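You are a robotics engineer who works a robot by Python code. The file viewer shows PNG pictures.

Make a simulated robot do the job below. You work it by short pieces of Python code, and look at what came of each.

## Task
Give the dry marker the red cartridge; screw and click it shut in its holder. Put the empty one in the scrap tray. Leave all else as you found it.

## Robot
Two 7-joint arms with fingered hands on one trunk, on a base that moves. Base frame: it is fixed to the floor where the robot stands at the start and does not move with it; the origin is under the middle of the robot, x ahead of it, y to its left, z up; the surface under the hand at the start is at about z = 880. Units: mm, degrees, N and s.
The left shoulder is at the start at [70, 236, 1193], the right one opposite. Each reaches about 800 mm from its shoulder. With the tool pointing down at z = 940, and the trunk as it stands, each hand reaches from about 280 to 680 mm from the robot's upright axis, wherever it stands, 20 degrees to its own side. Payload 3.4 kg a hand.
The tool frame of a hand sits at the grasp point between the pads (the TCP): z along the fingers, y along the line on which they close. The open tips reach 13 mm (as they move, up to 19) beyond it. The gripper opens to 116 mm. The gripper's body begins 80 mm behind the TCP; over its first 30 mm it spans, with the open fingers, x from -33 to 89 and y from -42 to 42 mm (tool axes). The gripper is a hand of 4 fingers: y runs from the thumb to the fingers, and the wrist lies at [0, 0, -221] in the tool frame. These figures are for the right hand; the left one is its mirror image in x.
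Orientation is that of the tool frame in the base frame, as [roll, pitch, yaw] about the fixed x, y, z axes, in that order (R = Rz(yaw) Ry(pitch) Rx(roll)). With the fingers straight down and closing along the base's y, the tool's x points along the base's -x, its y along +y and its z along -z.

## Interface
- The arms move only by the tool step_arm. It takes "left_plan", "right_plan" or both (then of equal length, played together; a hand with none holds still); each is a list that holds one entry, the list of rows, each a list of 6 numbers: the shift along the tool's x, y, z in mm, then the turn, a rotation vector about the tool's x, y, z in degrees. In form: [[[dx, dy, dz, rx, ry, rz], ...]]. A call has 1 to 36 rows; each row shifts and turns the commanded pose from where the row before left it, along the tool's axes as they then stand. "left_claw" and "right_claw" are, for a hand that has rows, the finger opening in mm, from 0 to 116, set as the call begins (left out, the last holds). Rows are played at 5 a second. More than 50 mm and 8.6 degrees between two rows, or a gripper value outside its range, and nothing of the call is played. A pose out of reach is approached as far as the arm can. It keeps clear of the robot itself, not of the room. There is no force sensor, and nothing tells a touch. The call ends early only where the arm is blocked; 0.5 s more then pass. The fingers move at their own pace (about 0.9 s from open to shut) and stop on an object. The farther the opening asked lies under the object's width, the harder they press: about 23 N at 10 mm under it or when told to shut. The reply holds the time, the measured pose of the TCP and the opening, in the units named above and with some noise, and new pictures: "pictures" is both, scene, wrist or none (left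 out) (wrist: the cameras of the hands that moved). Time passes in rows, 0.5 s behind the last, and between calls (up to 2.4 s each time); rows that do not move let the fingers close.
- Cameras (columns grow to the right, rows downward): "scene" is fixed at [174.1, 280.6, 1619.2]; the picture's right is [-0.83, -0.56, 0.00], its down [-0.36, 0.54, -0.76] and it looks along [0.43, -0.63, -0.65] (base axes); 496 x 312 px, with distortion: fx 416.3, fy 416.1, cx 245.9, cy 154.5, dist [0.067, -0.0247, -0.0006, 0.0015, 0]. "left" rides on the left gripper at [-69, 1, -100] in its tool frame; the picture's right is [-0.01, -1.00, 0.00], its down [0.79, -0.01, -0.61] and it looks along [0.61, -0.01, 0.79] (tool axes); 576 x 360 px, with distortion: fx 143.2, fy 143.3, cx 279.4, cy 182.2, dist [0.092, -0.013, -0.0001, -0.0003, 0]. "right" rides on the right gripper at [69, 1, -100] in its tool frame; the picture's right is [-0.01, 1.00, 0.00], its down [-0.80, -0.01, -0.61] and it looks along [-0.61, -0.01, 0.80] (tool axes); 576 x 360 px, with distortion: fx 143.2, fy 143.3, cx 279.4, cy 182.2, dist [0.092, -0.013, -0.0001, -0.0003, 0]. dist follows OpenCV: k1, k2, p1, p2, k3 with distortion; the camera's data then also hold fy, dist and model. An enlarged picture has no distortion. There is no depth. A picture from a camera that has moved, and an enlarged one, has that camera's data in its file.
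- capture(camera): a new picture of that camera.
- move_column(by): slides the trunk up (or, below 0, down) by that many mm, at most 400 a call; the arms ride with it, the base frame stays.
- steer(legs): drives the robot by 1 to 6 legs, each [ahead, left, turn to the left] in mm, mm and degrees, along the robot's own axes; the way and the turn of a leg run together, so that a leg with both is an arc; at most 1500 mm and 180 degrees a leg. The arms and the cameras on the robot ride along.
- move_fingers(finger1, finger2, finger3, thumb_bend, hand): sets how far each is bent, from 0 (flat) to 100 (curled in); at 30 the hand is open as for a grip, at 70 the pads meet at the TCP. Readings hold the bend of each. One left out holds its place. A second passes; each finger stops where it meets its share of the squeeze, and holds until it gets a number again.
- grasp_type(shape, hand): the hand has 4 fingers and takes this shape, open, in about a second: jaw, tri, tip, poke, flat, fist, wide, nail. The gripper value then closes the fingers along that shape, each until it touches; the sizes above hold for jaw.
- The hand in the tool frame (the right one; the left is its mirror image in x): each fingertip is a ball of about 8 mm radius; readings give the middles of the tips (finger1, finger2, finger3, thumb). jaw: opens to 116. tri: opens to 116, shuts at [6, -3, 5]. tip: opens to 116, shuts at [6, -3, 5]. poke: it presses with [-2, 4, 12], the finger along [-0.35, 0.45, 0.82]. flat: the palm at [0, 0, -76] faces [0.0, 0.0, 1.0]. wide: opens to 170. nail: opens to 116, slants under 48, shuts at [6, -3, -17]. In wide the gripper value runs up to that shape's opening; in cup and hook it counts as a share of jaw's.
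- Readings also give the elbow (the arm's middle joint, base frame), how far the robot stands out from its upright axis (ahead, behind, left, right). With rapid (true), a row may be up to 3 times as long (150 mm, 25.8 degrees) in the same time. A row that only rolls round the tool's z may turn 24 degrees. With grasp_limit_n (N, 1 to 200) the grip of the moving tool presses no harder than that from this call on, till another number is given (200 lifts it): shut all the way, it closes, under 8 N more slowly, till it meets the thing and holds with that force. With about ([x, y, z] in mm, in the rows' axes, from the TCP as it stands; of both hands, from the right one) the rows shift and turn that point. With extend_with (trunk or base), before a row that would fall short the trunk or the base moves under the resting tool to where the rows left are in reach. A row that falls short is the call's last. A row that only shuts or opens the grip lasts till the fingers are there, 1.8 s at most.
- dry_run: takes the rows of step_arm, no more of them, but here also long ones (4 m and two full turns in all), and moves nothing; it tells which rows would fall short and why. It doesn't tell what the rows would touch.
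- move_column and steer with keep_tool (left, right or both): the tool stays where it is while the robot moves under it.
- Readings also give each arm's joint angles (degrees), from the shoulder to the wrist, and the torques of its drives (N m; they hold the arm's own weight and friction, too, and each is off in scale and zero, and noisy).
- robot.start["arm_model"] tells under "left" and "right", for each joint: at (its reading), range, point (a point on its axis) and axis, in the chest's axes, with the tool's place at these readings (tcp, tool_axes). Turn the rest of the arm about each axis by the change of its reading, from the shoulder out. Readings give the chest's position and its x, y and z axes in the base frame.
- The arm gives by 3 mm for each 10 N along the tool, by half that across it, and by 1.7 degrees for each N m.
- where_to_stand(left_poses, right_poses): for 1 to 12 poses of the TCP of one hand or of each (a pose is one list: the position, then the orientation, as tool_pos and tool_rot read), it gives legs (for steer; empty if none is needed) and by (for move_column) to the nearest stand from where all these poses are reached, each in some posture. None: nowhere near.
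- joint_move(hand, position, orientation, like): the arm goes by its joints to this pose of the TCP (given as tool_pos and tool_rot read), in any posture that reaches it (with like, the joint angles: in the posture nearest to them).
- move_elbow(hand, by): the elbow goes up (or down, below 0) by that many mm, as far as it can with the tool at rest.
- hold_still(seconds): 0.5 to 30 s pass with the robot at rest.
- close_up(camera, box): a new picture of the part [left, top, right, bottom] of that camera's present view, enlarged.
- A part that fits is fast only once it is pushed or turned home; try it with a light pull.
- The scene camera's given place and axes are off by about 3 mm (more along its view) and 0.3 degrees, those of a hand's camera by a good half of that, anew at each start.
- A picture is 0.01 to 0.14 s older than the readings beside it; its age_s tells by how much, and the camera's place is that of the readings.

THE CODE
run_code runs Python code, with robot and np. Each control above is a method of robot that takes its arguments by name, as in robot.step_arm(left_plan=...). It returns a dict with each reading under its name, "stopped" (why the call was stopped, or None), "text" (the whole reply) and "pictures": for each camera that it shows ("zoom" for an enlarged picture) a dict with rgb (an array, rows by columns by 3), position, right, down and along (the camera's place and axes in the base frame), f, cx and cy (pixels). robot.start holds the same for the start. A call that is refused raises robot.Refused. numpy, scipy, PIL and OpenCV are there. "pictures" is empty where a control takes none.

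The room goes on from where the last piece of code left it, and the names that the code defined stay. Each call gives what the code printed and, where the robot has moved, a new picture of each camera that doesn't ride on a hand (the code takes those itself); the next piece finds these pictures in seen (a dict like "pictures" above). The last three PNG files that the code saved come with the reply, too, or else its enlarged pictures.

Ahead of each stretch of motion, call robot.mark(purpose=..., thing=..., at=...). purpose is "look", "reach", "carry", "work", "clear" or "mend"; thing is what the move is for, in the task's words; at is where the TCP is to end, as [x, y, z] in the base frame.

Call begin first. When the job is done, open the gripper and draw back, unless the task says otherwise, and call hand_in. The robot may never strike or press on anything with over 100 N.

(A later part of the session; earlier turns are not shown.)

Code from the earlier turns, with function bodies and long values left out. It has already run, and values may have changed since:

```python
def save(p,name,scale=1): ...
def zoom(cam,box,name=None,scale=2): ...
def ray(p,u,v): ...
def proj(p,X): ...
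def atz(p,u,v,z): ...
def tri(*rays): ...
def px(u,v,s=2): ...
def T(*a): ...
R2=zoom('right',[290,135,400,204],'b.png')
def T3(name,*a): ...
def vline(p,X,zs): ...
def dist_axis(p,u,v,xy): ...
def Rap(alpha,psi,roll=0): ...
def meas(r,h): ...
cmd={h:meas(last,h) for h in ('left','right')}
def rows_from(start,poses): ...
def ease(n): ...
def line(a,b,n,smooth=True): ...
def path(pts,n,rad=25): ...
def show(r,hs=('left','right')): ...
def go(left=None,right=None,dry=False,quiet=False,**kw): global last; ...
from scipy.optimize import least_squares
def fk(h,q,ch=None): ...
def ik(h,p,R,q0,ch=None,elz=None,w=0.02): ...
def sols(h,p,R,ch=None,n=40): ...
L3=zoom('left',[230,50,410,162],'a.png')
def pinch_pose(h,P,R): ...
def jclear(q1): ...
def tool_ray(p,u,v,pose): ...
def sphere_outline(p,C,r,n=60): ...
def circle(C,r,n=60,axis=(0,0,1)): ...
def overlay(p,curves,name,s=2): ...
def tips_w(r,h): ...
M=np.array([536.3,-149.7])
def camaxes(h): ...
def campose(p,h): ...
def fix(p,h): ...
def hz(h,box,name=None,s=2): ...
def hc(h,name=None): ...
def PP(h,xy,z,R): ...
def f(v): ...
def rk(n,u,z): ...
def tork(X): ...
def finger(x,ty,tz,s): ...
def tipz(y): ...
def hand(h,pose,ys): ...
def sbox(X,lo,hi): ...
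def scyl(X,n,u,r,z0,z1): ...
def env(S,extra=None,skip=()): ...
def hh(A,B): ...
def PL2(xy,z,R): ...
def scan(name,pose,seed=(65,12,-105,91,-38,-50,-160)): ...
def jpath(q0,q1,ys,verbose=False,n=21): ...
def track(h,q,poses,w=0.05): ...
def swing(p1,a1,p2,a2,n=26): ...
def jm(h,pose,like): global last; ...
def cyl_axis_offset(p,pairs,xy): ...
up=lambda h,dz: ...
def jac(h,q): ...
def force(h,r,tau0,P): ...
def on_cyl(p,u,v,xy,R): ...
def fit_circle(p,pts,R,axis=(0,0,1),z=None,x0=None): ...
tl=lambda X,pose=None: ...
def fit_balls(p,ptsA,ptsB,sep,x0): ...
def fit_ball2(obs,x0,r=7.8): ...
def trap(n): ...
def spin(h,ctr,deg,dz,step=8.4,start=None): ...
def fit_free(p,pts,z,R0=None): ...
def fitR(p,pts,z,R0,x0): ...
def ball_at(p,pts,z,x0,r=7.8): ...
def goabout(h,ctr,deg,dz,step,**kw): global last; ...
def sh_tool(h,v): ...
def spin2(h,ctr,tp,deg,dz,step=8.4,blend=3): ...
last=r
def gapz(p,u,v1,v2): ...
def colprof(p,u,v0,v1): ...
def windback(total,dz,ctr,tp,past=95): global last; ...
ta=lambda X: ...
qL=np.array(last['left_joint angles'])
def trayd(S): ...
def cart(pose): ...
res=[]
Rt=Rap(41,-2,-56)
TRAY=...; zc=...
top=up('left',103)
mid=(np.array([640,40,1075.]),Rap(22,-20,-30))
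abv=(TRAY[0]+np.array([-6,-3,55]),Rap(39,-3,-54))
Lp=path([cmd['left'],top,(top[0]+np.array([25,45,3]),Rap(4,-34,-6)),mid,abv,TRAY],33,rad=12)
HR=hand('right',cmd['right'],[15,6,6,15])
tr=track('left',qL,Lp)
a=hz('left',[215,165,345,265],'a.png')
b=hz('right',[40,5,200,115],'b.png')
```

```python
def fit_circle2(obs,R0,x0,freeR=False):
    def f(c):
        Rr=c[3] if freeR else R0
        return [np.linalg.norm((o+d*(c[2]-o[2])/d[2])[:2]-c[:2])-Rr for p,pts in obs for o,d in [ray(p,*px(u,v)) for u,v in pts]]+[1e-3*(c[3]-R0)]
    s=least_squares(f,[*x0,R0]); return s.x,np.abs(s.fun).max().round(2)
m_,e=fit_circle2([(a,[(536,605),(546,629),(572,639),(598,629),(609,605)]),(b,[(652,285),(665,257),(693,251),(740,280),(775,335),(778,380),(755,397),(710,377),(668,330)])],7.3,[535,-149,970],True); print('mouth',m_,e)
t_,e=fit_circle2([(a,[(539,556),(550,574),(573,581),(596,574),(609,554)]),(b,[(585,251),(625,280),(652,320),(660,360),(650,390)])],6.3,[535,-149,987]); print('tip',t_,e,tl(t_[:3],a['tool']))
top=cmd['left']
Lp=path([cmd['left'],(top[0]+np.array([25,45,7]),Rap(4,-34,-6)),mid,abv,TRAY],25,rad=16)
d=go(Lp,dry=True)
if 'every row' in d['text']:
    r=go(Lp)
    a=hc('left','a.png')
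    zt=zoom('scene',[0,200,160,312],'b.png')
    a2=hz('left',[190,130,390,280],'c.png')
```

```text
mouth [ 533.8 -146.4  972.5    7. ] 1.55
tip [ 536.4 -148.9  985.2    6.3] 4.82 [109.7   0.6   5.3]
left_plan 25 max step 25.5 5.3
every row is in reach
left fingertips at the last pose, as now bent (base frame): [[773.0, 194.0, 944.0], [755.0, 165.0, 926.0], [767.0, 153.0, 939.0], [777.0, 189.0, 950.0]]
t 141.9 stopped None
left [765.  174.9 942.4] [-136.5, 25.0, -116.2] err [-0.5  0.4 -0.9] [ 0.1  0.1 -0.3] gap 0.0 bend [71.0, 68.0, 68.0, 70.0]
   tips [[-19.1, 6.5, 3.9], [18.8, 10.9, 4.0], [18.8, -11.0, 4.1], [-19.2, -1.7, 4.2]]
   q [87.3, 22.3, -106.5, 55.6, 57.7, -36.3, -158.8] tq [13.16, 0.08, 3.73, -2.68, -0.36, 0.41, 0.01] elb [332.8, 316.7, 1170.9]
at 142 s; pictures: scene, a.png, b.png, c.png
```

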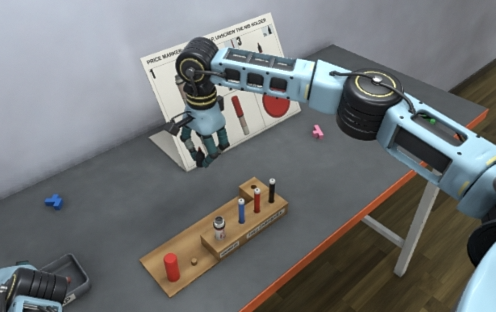

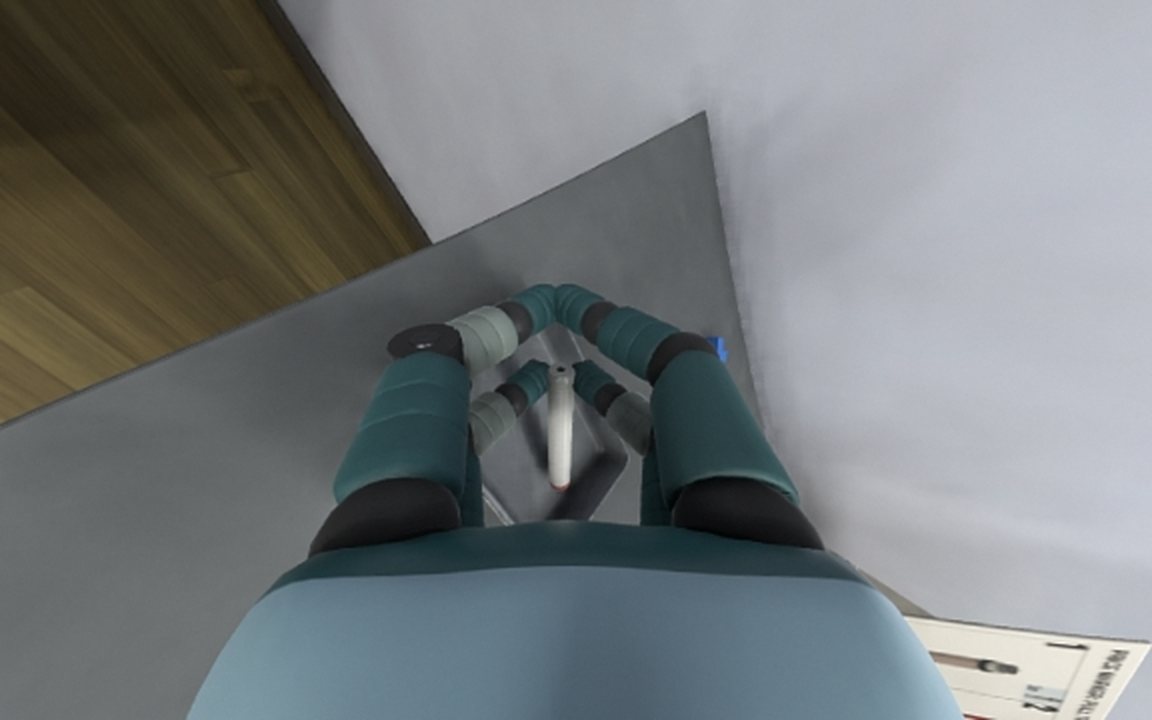

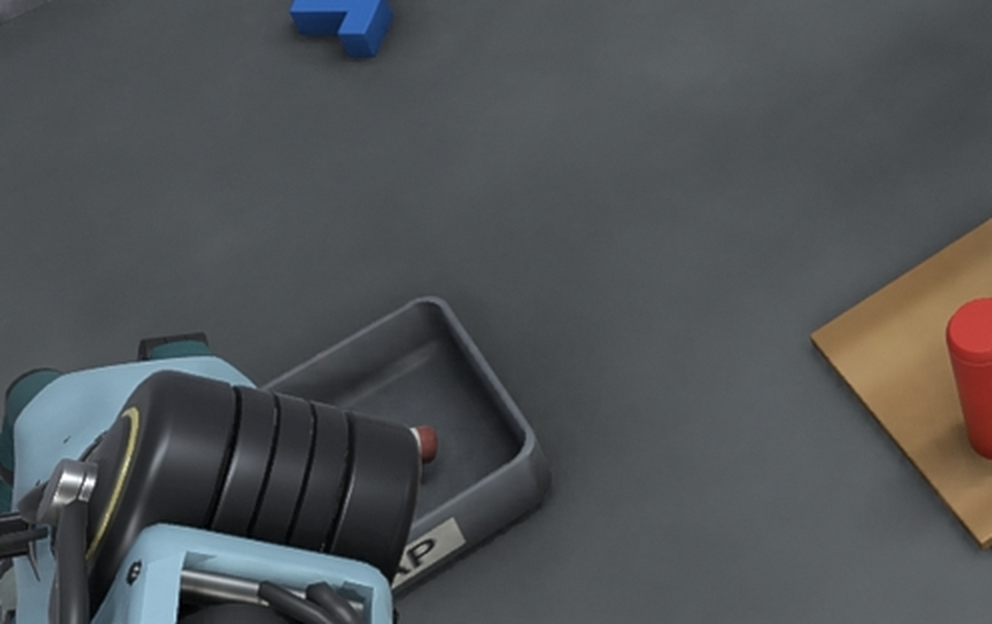

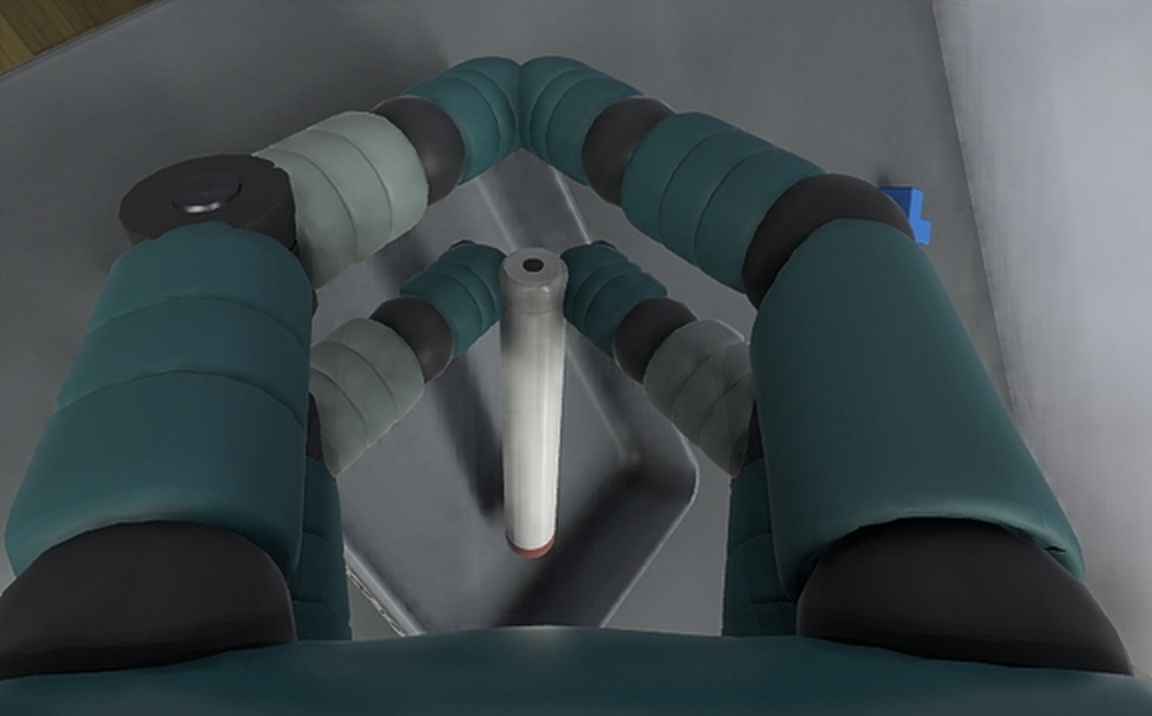

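```python
REDc=np.array([509.8,-251.8])
for psi in (-14,-20,-25,-30,-35):
  for al in (0,6):
    pose=PL2(REDc,974.5,Rap(al,psi)); e=env(hand('left',pose,[20]*4),skip=('red',))
    out=[]
    for ez in (1130,1170,1210):
        q,er,el=ik('left',*pose,np.array([85,-8,-118,90,-15,-70,-150.]),elz=ez); out.append((q.round().tolist(),er,el.round().tolist()))
    print(psi,al,'blue',e['blue'],'black',e['black'],out[1],out[2])
```

```text
-14 0 blue 5.3 black 5.1 ([74.0, -23.0, -114.0, 69.0, -11.0, -81.0, -159.0], 16.2, [300.0, 106.0, 1116.0]) ([78.0, -23.0, -117.0, 72.0, -6.0, -81.0, -156.0], 21.3, [305.0, 107.0, 1132.0])
-14 6 blue 5.3 black 5.1 ([77.0, -23.0, -112.0, 71.0, -3.0, -79.0, -161.0], 13.6, [304.0, 106.0, 1128.0]) ([81.0, -23.0, -115.0, 73.0, 2.0, -79.0, -158.0], 18.7, [308.0, 106.0, 1145.0])
-20 0 blue 2.4 black 7.8 ([80.0, -23.0, -119.0, 72.0, -7.0, -78.0, -153.0], 8.3, [307.0, 107.0, 1137.0]) ([83.0, -23.0, -121.0, 74.0, -4.0, -77.0, -150.0], 13.8, [310.0, 108.0, 1151.0])
-20 6 blue 2.3 black 7.8 ([82.0, -23.0, -117.0, 73.0, 1.0, -75.0, -155.0], 5.4, [310.0, 107.0, 1150.0]) ([86.0, -23.0, -120.0, 75.0, 4.0, -75.0, -153.0], 11.0, [312.0, 107.0, 1165.0])
-25 0 blue -0.1 black 9.5 ([84.0, -23.0, -124.0, 74.0, -6.0, -75.0, -147.0], 3.5, [311.0, 108.0, 1154.0]) ([87.0, -23.0, -125.0, 76.0, -3.0, -74.0, -145.0], 9.0, [313.0, 109.0, 1167.0])
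-25 6 blue -0.1 black 9.5 ([87.0, -23.0, -122.0, 75.0, 2.0, -72.0, -150.0], 0.5, [313.0, 108.0, 1168.0]) ([91.0, -23.0, -124.0, 77.0, 5.0, -71.0, -148.0], 6.1, [314.0, 108.0, 1182.0])
-30 0 blue -3.4 black 11.3 ([88.0, -23.0, -128.0, 76.0, -6.0, -71.0, -141.0], 0.0, [314.0, 110.0, 1170.0]) ([91.0, -23.0, -129.0, 78.0, -4.0, -71.0, -139.0], 5.4, [315.0, 110.0, 1182.0])
-30 6 blue -3.5 black 11.3 ([88.0, -19.0, -122.0, 78.0, -2.0, -67.0, -149.0], 0.0, [321.0, 123.0, 1170.0]) ([95.0, -23.0, -127.0, 79.0, 4.0, -67.0, -142.0], 2.5, [315.0, 109.0, 1197.0])
-35 0 blue -6.6 black 12.3 ([88.0, -19.0, -127.0, 79.0, -11.0, -67.0, -140.0], 0.0, [322.0, 126.0, 1170.0]) ([95.0, -23.0, -133.0, 80.0, -6.0, -68.0, -133.0], 2.6, [316.0, 111.0, 1195.0])
-35 6 blue -6.7 black 12.3 ([88.0, -16.0, -121.0, 81.0, -7.0, -62.0, -148.0], 0.0, [327.0, 140.0, 1170.0]) ([98.0, -23.0, -131.0, 81.0, 1.0, -63.0, -136.0], 0.0, [316.0, 112.0, 1210.0])
at 142 s; pictures: none, as the robot has not moved
```

```python
qL=np.array(last['left_joint angles'])
def redpath(psi,al=0,n=22):
    Rr=Rap(al,psi)
    return path([cmd['left'],(cmd['left'][0]+np.array([-25,-12,60]),Rap(37,-4,-50)),(np.array([625,10,1045.]),Rap(15,-22,-18)),PL2(REDc+np.array([-12,45]),1018,Rap(al,psi-4)),PL2(REDc,1000,Rr),PL2(REDc,974.5,Rr)],n,rad=14)
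for psi,al in ((-16,0),(-20,0),(-24,0),(-28,0),(-24,-5)):
    Lp=redpath(psi,al,20); Rr=Lp[-1][1]
    Lp+=line(Lp[-1],PL2(REDc,1020,Rr),3)+line(PL2(REDc,1020,Rr),PL2(M,1072,Rap(al,-38)),6)
    rows=rows_from(cmd['left'],Lp); t=robot.dry_run(left_plan=[rows])['text']; print(psi,al,t.split('\n')[0])
    tr=track('left',qL,Lp); print('    ',tr[19],tr[22][0],tr[-1][0])
```

```text
-16 0 left hand would fall short: row 18, 19, 20, 21, 22 (row 18: the arm would meet the robot's body; short by 7.0 mm and 1.0 degrees; another posture of the arm reaches the last pose; with extend_with the robot looks for a place from which the rows are in reach)
     (array([  61.4,  -23. , -104.3,   63.7,  -25.9,  -77. , -166.6]), 0.0, array([ 279.8,  104.7, 1072.8])) [  66.   -21.4  -99.9   70.4  -22.2  -79.3 -172. ] [  79.6   16.8  -98.8  106.3  -19.1  -53.6 -169.6]
-20 0 every row is in reach
     (array([  73. ,  -23. , -115. ,   68. ,  -13.7,  -77.2, -157.2]), 0.0, array([ 299.1,  106.4, 1112.1])) [  78.3  -20.9 -109.9   74.4  -10.3  -78.8 -161.8] [  92.3   13.6 -110.6  106.3  -16.8  -57.2 -156.3]
-24 0 every row is in reach
     (array([  76.2,  -20.8, -117.1,   71.7,  -13.3,  -74.5, -154.3]), 0.0, array([ 308. ,  116.1, 1122.9])) [  81.6  -18.6 -112.1   77.9   -9.4  -75.7 -158.8] [  95.    12.6 -113.   106.3  -16.2  -57.9 -153.4]
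-28 0 every row is in reach
     (array([  76.9,  -17.7, -116.9,   74.7,  -16. ,  -70.9, -153.5]), 0.0, array([ 314.8,  129.6, 1124.3])) [  82.1  -15.5 -112.1   80.7  -11.6  -71.8 -158.1] [  94.4   12.8 -112.5  106.3  -16.3  -57.7 -154. ]
-24 -5 every row is in reach
     (array([  73. ,  -21.5, -118.6,   68.6,  -20.3,  -76.1, -151.7]), 0.0, array([ 302.1,  113.3, 1109.6])) [  78.6  -19.1 -113.6   75.6  -16.6  -77.2 -156.5] [  93.2   11.7 -115.   105.   -24.1  -61.2 -148.7]
at 142 s; pictures: scene
```

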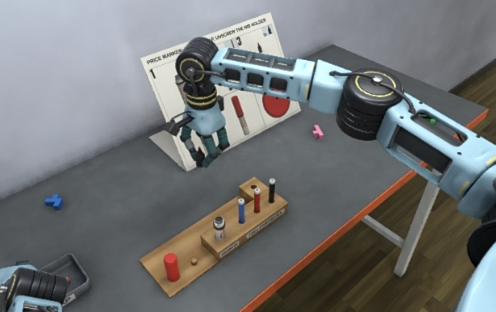

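```python
RR_=Rap(0,-22)
robot.mark(purpose='clear',thing='empty cartridge',at=[float(v) for v in cmd['left'][0]+np.array([-25,-12,60])])
r=go([cmd['left']]*4,left_claw=24,quiet=True)
a=hz('left',[190,130,390,280],'a.png')
```

```text
at 145 s; pictures: scene, a.png
```

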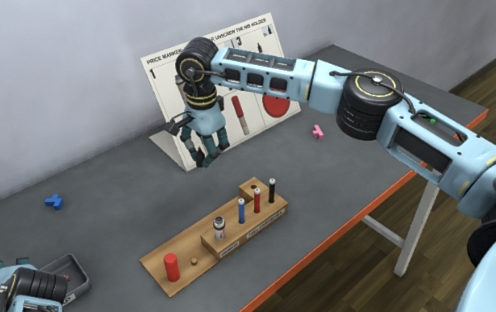

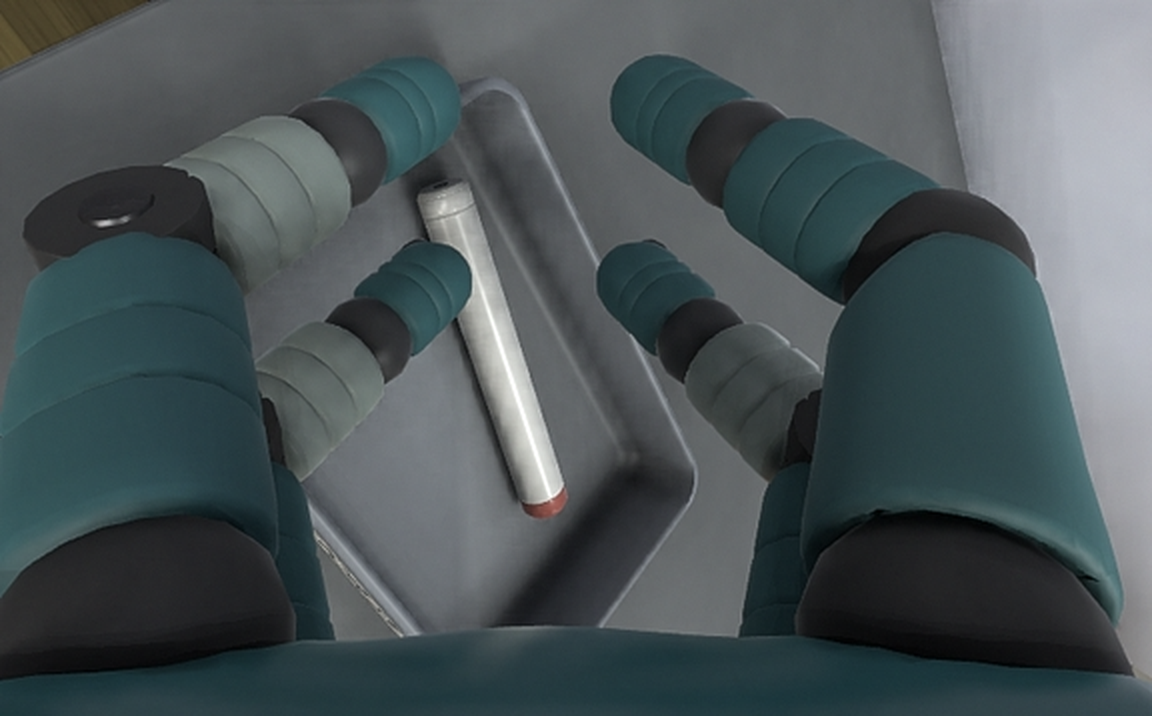

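```python
Lp=path([cmd['left'],(cmd['left'][0]+np.array([-25,-12,60]),Rap(37,-4,-50)),(np.array([625,10,1045.]),Rap(15,-22,-18)),PL2(REDc+np.array([-8,50]),1016,Rap(0,-26)),PL2(REDc,1006,RR_),PL2(REDc,993,RR_)],27,rad=14)
for ps in Lp[1::2]:
    H=hand('left',ps,[20]*4); e=env(H,{'barrel':(0,0,9,900,970),'cap':(1,120,13,880,950)}); print(ps[0],min(e,key=e.get),min(e.values()),round(trayd(H)),hh(H,HR))
d=go(Lp,dry=True)
if 'every row' in d['text']:
    robot.mark(purpose='reach',thing='red cartridge',at=[float(v) for v in PL2(REDc,974.5,RR_)[0]])
    r=go(Lp)
    a=hz('left',[205,155,355,249],'a.png')
    bf=hc('right'); uv=proj(bf,[*REDc,985]); print(uv)
    b=hz('right',[uv[0]-55,uv[1]-45,uv[0]+45,uv[1]+30],'b.png')
```

```text
[759.  171.4 959. ] table 46.5 21 280.2
[747.9 166.1 985.6] table 72.6 45 278.3
[ 728.8  147.  1007.5] table 93.5 64 257.2
[ 701.   110.3 1017.6] table 101.7 73 216.0
[ 669.8   69.1 1028.8] cap 110.0 86 178.5
[ 636.4   25.  1040.9] cap 87.4 111 142.1
[ 604.9  -23.2 1043.4] cap 69.5 127 116.1
[ 575.   -72.4 1041.1] cap 55.8 125 96.7
[ 546.5 -119.4 1038.8] barrel 43.5 116 61.4
[ 520.5 -162.4 1036.8] blue 34.0 108 53.5
[ 500.4 -200.  1034.5] blue 30.8 102 57.2
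[ 503.  -233.  1028.4] blue 19.7 95 52.6
[ 505.6 -250.  1018.9] blue 12.4 86 55.5
left_plan 27 max step 29.1 7.0
every row is in reach
left fingertips at the last pose, as now bent (base frame): [[518.0, -233.0, 1031.0], [518.0, -233.0, 993.0], [503.0, -270.0, 993.0], [503.0, -270.0, 1031.0]]
t 151.6 stopped None
left [ 504.9 -248.8 1011.8] [115.2, 89.9, 93.0] err [-0.7  1.3 -0.2] [ 0.1  0.  -0.2] gap 23.3 bend [62.0, 62.0, 62.0, 62.0]
   tips [[-18.9, 20.9, 5.0], [19.0, 20.1, 5.2], [19.3, -20.2, 5.2], [-19.8, -20.6, 6.2]]
   q [79.3, -21.3, -116.1, 74.0, -9.7, -77.6, -155.5] tq [9.11, -1.56, 3.83, -1.26, -0.96, -0.28, 0.04] elb [309.5, 114.8, 1139.3]
[185.6 174.7]
at 152 s; pictures: scene, a.png, b.png
```

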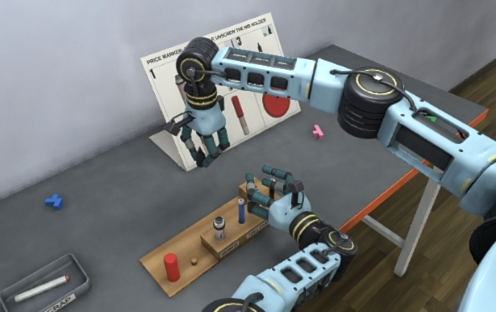

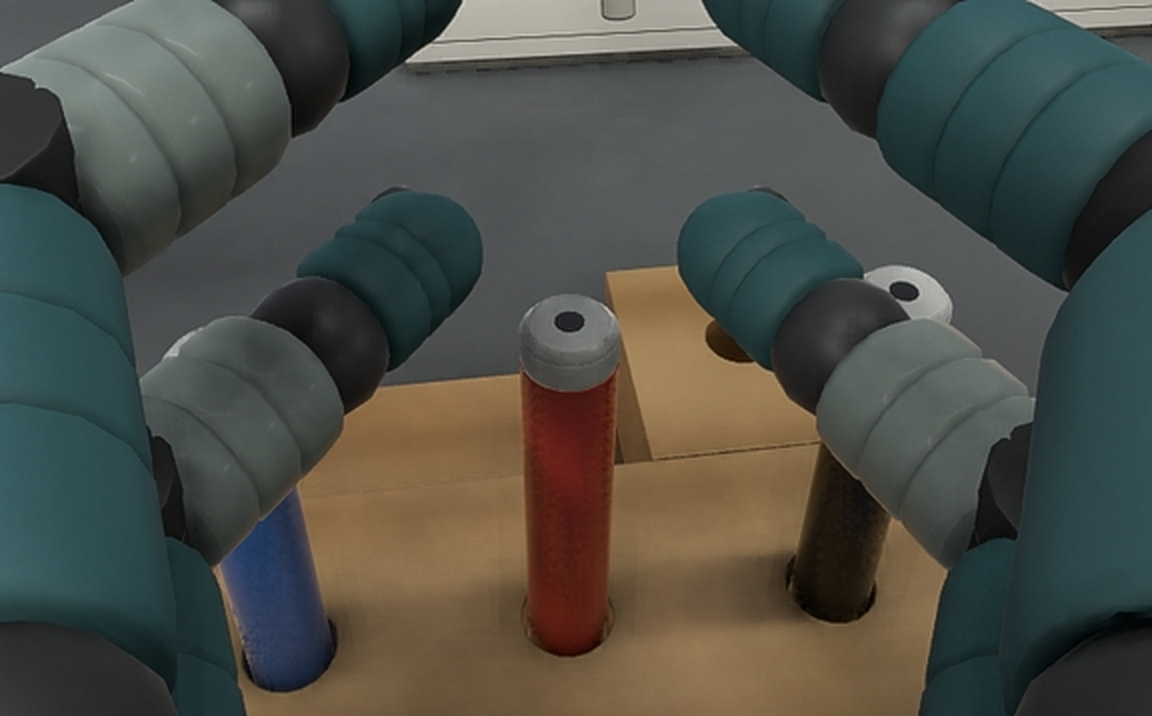

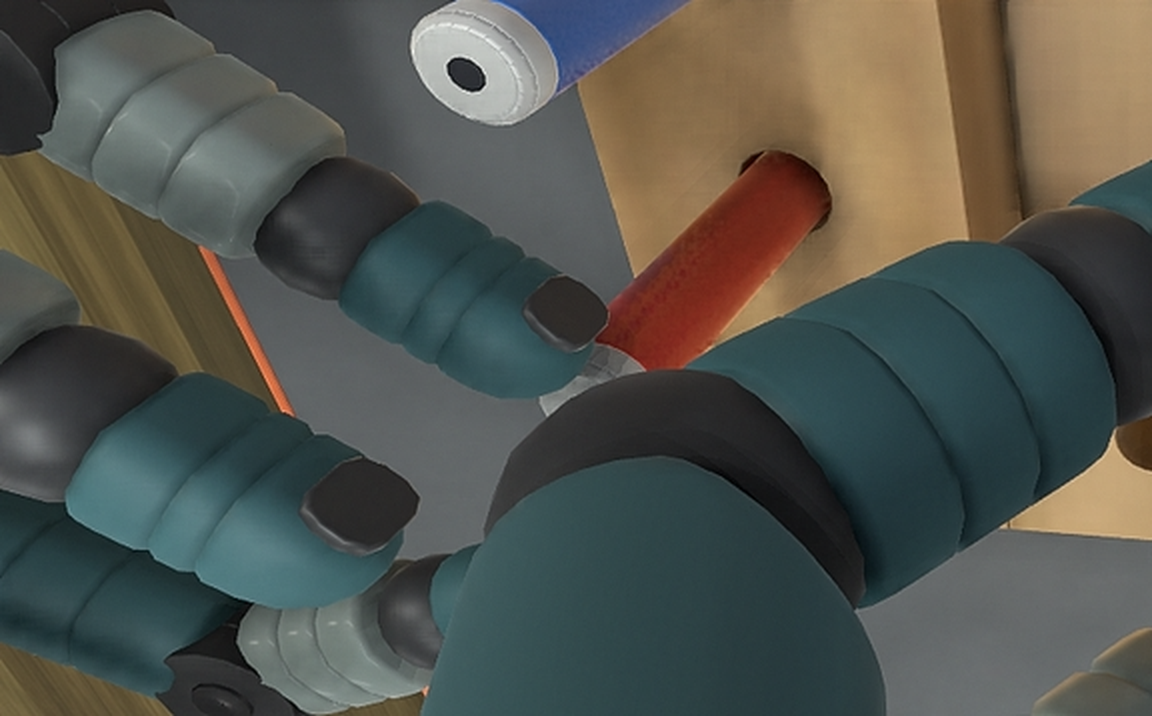

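```python
ta=lambda X:tl(X,a['tool'])
print(a['tool'][0],cmd['left'][0])
Xt=atz(a,*px(570,321),981); print('top',Xt,ta(Xt))
h3,e=fitR(a,[(523,618),(530,641),(548,653),(570,657),(595,650),(610,632),(614,612)],915,7.6,REDc); print('hole',h3,e,ta(np.r_[h3,915]))
d1=dist_axis(a,520,345,Xt[:2]); d2=dist_axis(a,621,345,Xt[:2]); print('collar',d1,d2)
print('black',T((a,903,291),(R2,512,504),(L3,1072,248)),atz(a,*px(903,291),981))
print(fit_balls(a,[(720,192),(692,212),(679,243),(684,275)],[(440,194),(468,212),(482,245),(477,280)],40.3,[19,0,5,7.8]))
tipL=ball_at(b,[(470,385),(515,398),(560,392),(590,355)],993,REDc+np.array([8,18])); print('left tip by right cam',tipL,'blue',atz(b,*px(466,74),981))
h4,e=fitR(b,[(741,170),(755,153),(790,152),(818,170),(831,200),(822,226)],915,7.6,REDc); print('hole by right cam',h4,e,(tipL[0][:2]-h4)@RR_[:2,2],(tipL[0][:2]-h4)@RR_[:2,1])
```

```text
[ 505.  -249.2 1010.7] [ 505.6 -250.1 1012. ]
top [ 509.5 -250.4  981. ] [29.7  0.6  4.6]
hole [ 509.4 -250.6] 0.18 [95.7  0.4  4.6]
collar (6.52, 977.0) (-6.72, 977.2)
black (array([ 499.5, -295.1,  981.1]), [0.96, 1.57, 1.08]) [ 498.7 -294.   981. ]
(array([19.5, -0.6,  6.2,  7.9]), np.float64(0.3))
left tip by right cam (array([ 514.1, -232.8,  993. ]), np.float64(0.21)) blue [ 517.2 -205.7  981. ]
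hole by right cam [ 507.4 -249.7] 0.2 -0.07960507107328066 18.240412869425576
at 152 s; pictures: none, as the robot has not moved
```

```python
g=sh_tool('left',[17.6,1.1,-0.5]); pre_=sh_tool('left',[3,1.0,-0.4])
Lp=path([cmd['left'],pre_,g],6,rad=3)
print(env(hand('left',g,[18]*4),skip=('red',)))
d=go(Lp,dry=True)
if 'every row' in d['text']:
    r=go(Lp,left_claw=20)
    a=hz('left',[230,150,330,230],'a.png')
    b=hz('right',[uv[0]-55,uv[1]-45,uv[0]+45,uv[1]+30],'b.png')
```

```text
{'table': 61.4, 'board': 76.0, 'block': 46.6, 'peg1': 130.6, 'peg2': 173.4, 'blue': 2.2, 'black': 11.2}
left_plan 6 max step 4.0 0.0
every row is in reach
left fingertips at the last pose, as now bent (base frame): [[518.0, -232.0, 1013.0], [518.0, -232.0, 975.0], [503.0, -269.0, 975.0], [503.0, -269.0, 1013.0]]
t 153.2 stopped None
left [ 506.9 -250.   994.4] [116.1, 90.0, 94.0] err [ 1.3 -1.1  0. ] [ 0.  -0.  -0.1] gap 19.1 bend [63.0, 63.0, 63.0, 63.0]
   tips [[-18.4, 18.4, 4.3], [18.9, 18.6, 5.3], [18.7, -19.2, 4.8], [-19.0, -18.0, 4.7]]
   q [77.3, -22.0, -117.9, 71.5, -11.1, -76.9, -153.9] tq [8.18, -2.87, 3.86, -1.79, -0.9, -0.29, 0.07] elb [304.1, 107.4, 1129.5]
at 153 s; pictures: scene, a.png, b.png
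```

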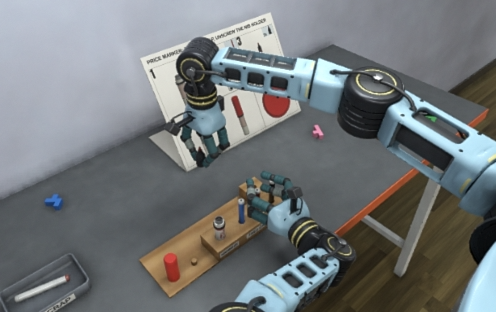

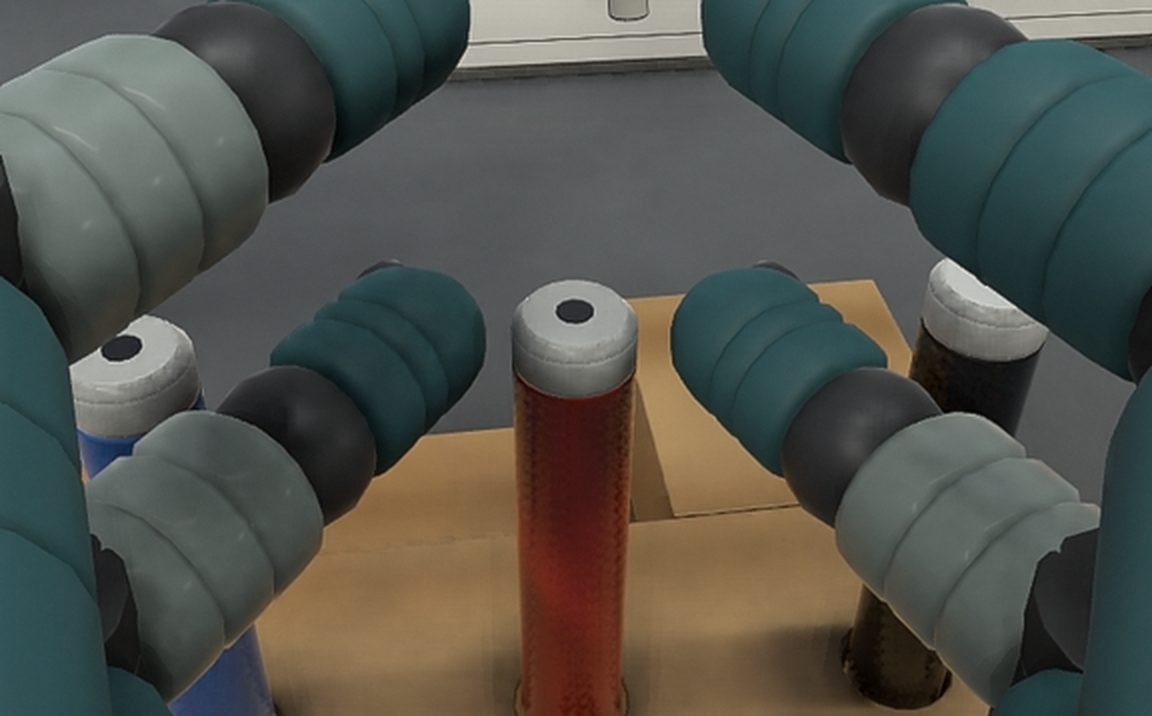

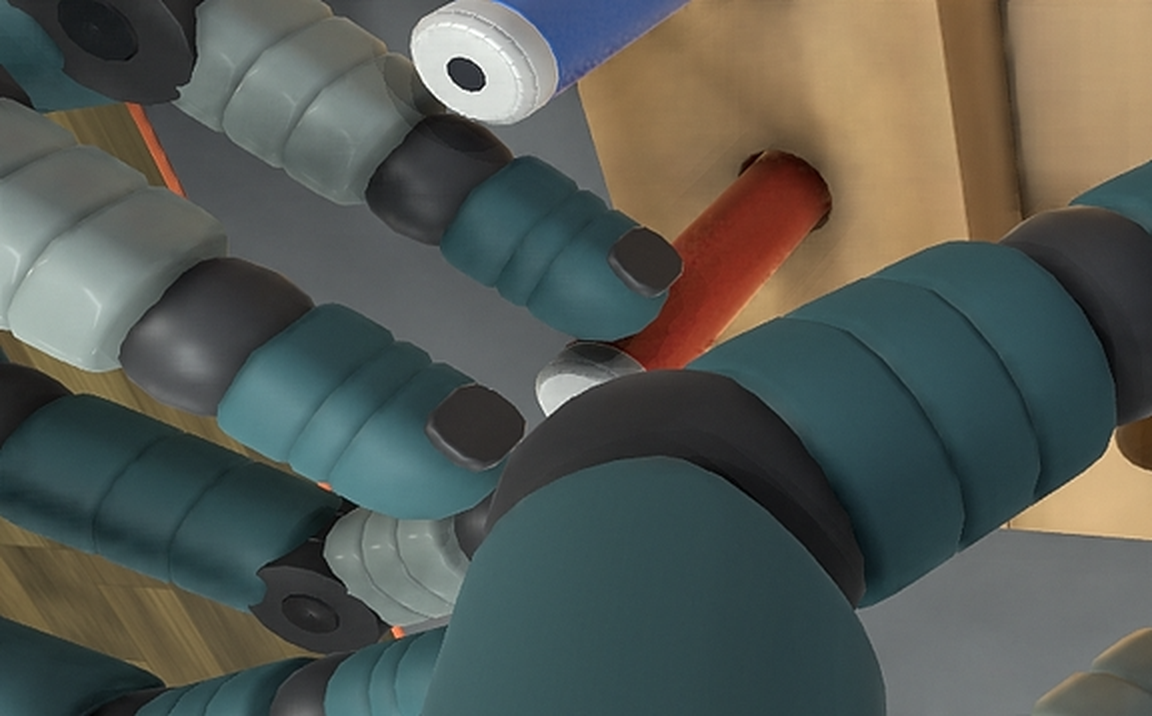

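```python
r=go([cmd['left']]*6,left_claw=0)
a=hz('left',[230,150,330,230],'c.png')
pc=cmd['left'][0]+cmd['left'][1]@np.array([19,0,4.5]); print(pc)
RI=Rap(0,-36); MO=np.array([534.0,-147.0])
way=[cmd['left'],PL2(pc[:2],1030,RR_),PL2(pc[:2]+np.array([-4,12]),1078,Rap(0,-25)),PL2(rk(-12,-55,0)[:2],1084,Rap(0,-30)),PL2(MO+np.array([-1,-5]),1080,RI),PL2(MO,1068,RI)]
Lp=path(way,22,rad=12)
for ps in Lp:
    H=hand('left',ps,[6,11,11,6]); C=cart(ps); ec=env(C,{'barrel':(0,0,9,900,970)},skip=('red','block','board','table'))
    print(tork(C[-1,:3]),min(ec,key=ec.get),min(ec.values()),hh(H,HR),end=' | ')
d=go(Lp,dry=True)
if 'every row' in d['text']:
    robot.mark(purpose='carry',thing='red cartridge',at=[float(v) for v in PL2(MO,979,RI)[0]])
    r=go(Lp)
    a=hz('left',[250,222,310,260],'a.png')
    b=hz('right',[115,30,195,90],'b.png')
```

```text
t 155.1 stopped None
left [ 507.1 -249.9  994.5] [114.9, 89.8, 92.8] err [ 1.5 -1.   0.1] [ 0.2  0.  -0.1] gap 3.0 bend [72.0, 68.0, 69.0, 73.0]
   tips [[-19.1, 3.7, 2.9], [18.8, 12.0, 4.0], [19.2, -9.4, 4.3], [-18.5, -5.0, 2.5]]
   q [77.3, -22.0, -117.9, 71.5, -11.1, -76.9, -153.9] tq [8.34, -2.74, 3.94, -1.32, -0.95, -0.37, 0.05] elb [304.1, 107.4, 1129.5]
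[ 509.7 -250.6  975.4]
[  -1.  -104.3  894.7] blue 30.7 68.8 | [  -1.  -104.3  899.9] blue 30.7 66.0 | [  -1.  -104.3  906.6] blue 30.7 62.7 | [  -1.  -104.3  914.7] blue 30.7 59.3 | [  -1.  -104.3  924.1] blue 30.7 56.2 | [  -1.  -104.3  934.6] blue 30.7 54.0 | [  -1.4 -103.6  945.8] blue 30.1 53.4 | [  -2.6 -101.8  957.6] blue 28.2 55.2 | [ -4.4 -99.1 969.7] blue 25.7 55.6 | [ -6.1 -96.3 982.2] blue 23.2 55.6 | [ -7.8 -90.6 991.8] blue 20.3 54.5 | [ -9.3 -80.  996.1] blue 14.8 52.2 | [-10.7 -67.4 998.1] blue 11.6 50.8 | [-11.1 -55.1 999.3] blue 12.6 50.5 | [ -9.9 -43.4 999.1] blue 15.8 50.3 | [ -7.9 -32.4 998.3] blue 21.9 51.0 | [ -6.1 -22.2 997.5] barrel 24.2 53.0 | [ -4.5 -13.1 996.6] barrel 20.5 53.9 | [ -3.5  -6.5 994.2] barrel 17.6 55.1 | [ -2.8  -1.6 991.3] barrel 14.7 56.3 | [ -2.8   0.7 987.1] barrel 10.5 57.2 | [ -2.9   2.1 984. ] barrel 7.4 57.9 | left_plan 22 max step 12.9 1.6
every row is in reach
left fingertips at the last pose, as now bent (base frame): [[535.0, -143.0, 1106.0], [541.0, -137.0, 1068.0], [528.0, -155.0, 1068.0], [530.0, -150.0, 1106.0]]
t 160.0 stopped None
left [ 531.3 -143.8 1086.8] [6.7, 89.9, -29.3] err [ 0.9  0.6 -0.2] [-0.  -0.1 -0. ] gap 3.0 bend [72.0, 68.0, 69.0, 73.0]
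   tips [[-19.1, 3.7, 2.9], [19.0, 10.6, 3.8], [19.2, -9.4, 4.3], [-18.5, -5.0, 2.5]]
   q [101.7, 9.1, -118.8, 107.6, -12.9, -63.0, -147.1] tq [9.16, 1.85, 4.47, -2.35, -0.83, -0.48, 0.03] elb [338.3, 254.4, 1234.9]
at 160 s; pictures: scene, c.png, a.png, b.png
```

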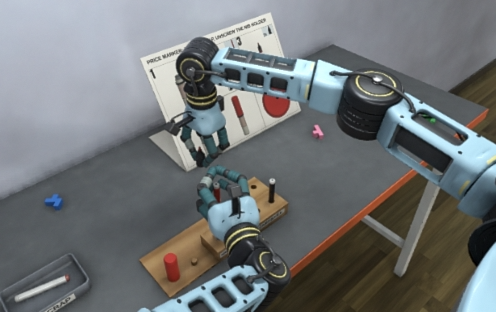

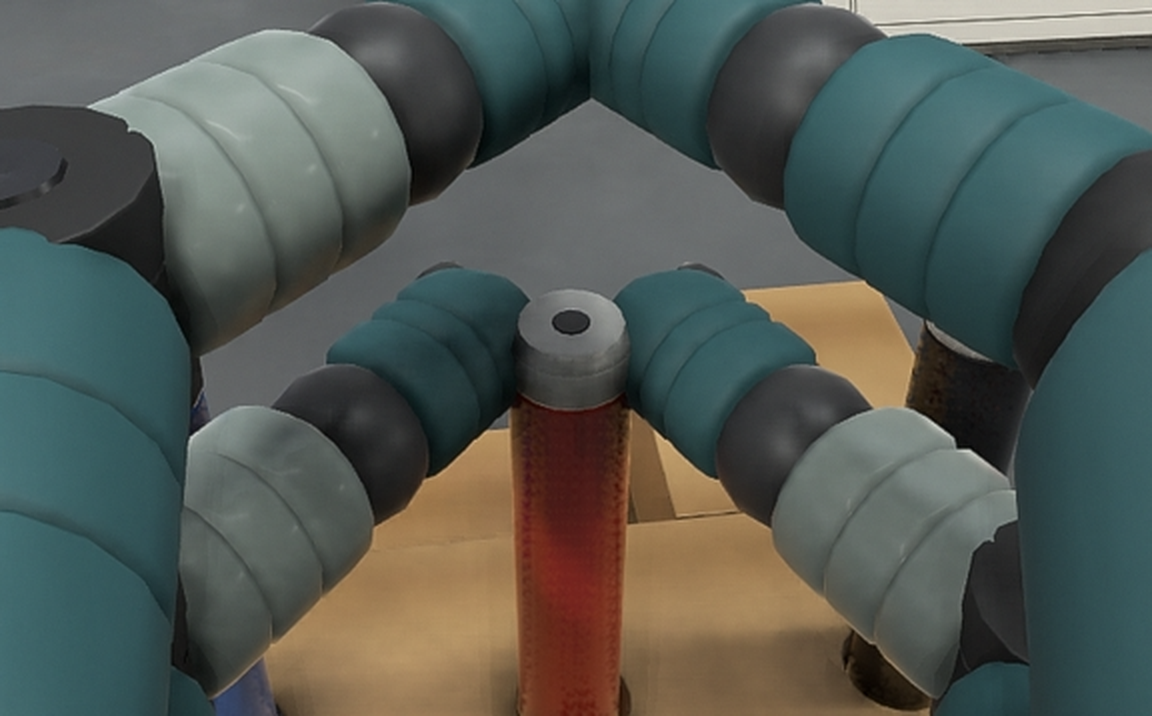

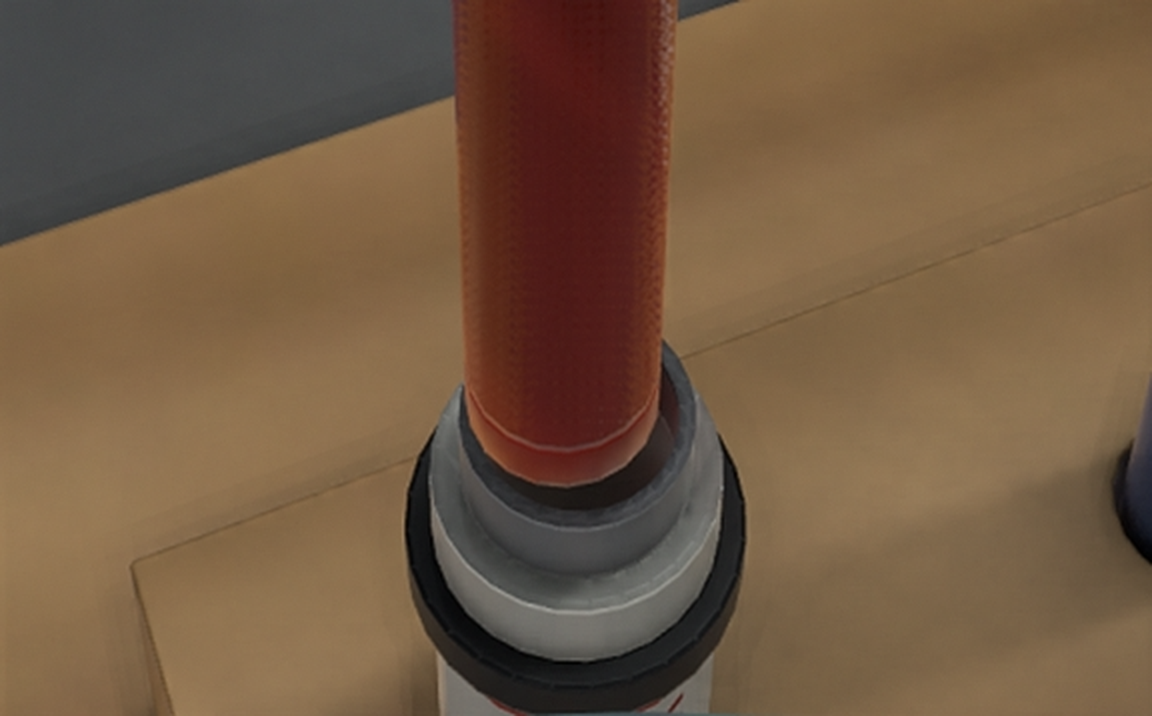

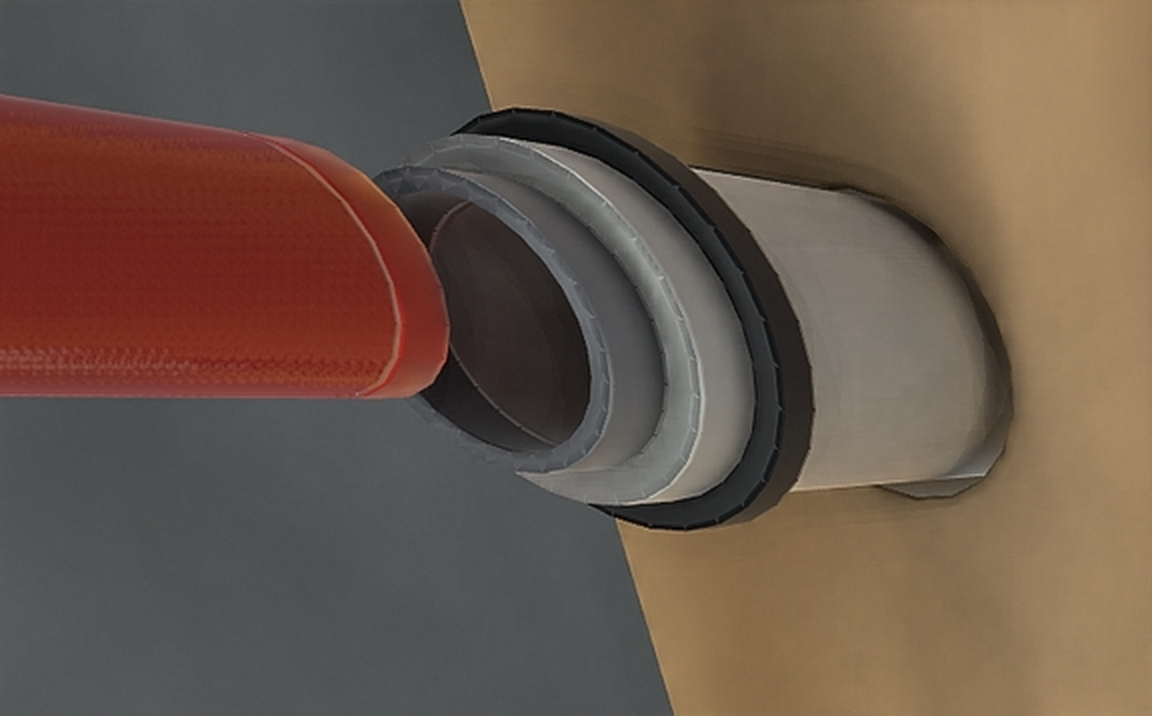

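```python
def cray(p,pts,z,R0,x0,wR=0.5):
    X=np.array([atz(p,*px(u,v),z)[:2] for u,v in pts])
    s=least_squares(lambda c:np.r_[np.linalg.norm(X-c[:2],axis=1)-c[2],wR*(c[2]-R0)],[*x0,R0])
    o=np.array(p['position']); d=np.r_[s.x[:2],z]-o
    return (o,d/np.linalg.norm(d)),s.x.round(2),np.abs(s.fun).max().round(2)
def tri_circle(obs,z,R0,x0):
    for it in range(3):
        rs=[cray(p,pts,z,R0,x0) for p,pts in obs]; X,e=tri(*[r_[0] for r_ in rs]); z=X[2]
    return X,e,[(r_[1].tolist(),float(r_[2])) for r_ in rs]
band=tri_circle([(a,[(466,392),(490,425),(530,446),(563,450),(600,445),(640,420),(659,392)]),(b,[(250,133),(290,155),(335,195),(378,250),(397,320),(392,365),(365,392)])],982,6.5,MO)
bot=tri_circle([(a,[(485,455),(520,478),(563,487),(605,478),(640,452)]),(b,[(320,150),(370,182),(425,250),(445,295),(449,335),(436,380)])],978,6.2,MO)
mouth=tri_circle([(a,[(668,370),(680,400),(682,420),(675,455),(650,488),(615,506),(580,510),(540,505),(505,487)]),(b,[(400,195),(440,190),(480,203),(530,245),(570,300),(590,370),(585,415),(560,445),(520,450),(470,430),(425,395)])],970,7.3,MO)
for nm,v in (('band',band),('bottom',bot),('mouth',mouth)): print(nm,v)
Ri=cmd['left'][1]; print('mouth - band in tool',Ri.T@(mouth[0]-band[0]),' mouth - bottom',Ri.T@(mouth[0]-bot[0]))
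print('band in tool',tl(band[0],a['tool']))
```

```text
band (array([ 531.4, -143.6,  985.3]), [0.92, 0.92], [([531.09, -144.52, 6.82], 0.16), ([531.82, -142.8, 6.59], 0.14)])
bottom (array([ 531.3, -143.7,  980.2]), [0.84, 0.84], [([531.08, -144.48, 6.46], 0.13), ([531.75, -142.92, 6.47], 0.13)])
mouth (array([ 533.5, -146.5,  972.1]), [0.97, 0.97], [([533.14, -147.47, 7.24], 0.2), ([533.91, -145.67, 7.17], 0.11)])
mouth - band in tool [13.2 -1.1  3.4]  mouth - bottom [ 8.1 -1.1  3.4]
band in tool [101.    0.8   0.5]
at 160 s; pictures: none, as the robot has not moved
```

```python
r=go(line(cmd['left'],sh_tool('left',[5.8,-1.1,3.4]),3))
a=hz('left',[250,222,310,260],'a.png')
b=hz('right',[115,30,195,90],'b.png')
```

```text
t 160.9 stopped None
left [ 531.7 -148.1 1080.3] [152.6, 89.9, 116.8] err [-0.8 -0.9 -0.9] [0.1 0.  0.2] gap 3.0 bend [72.0, 68.0, 69.0, 73.0]
   tips [[-19.1, 3.7, 2.9], [19.0, 10.6, 3.8], [19.2, -9.4, 4.3], [-18.5, -5.0, 2.5]]
   q [100.8, 8.3, -119.1, 106.5, -13.5, -63.0, -146.8] tq [9.65, 1.56, 4.47, -2.62, -0.88, -0.34, 0.07] elb [341.1, 249.1, 1227.5]
at 161 s; pictures: scene, a.png, b.png
```

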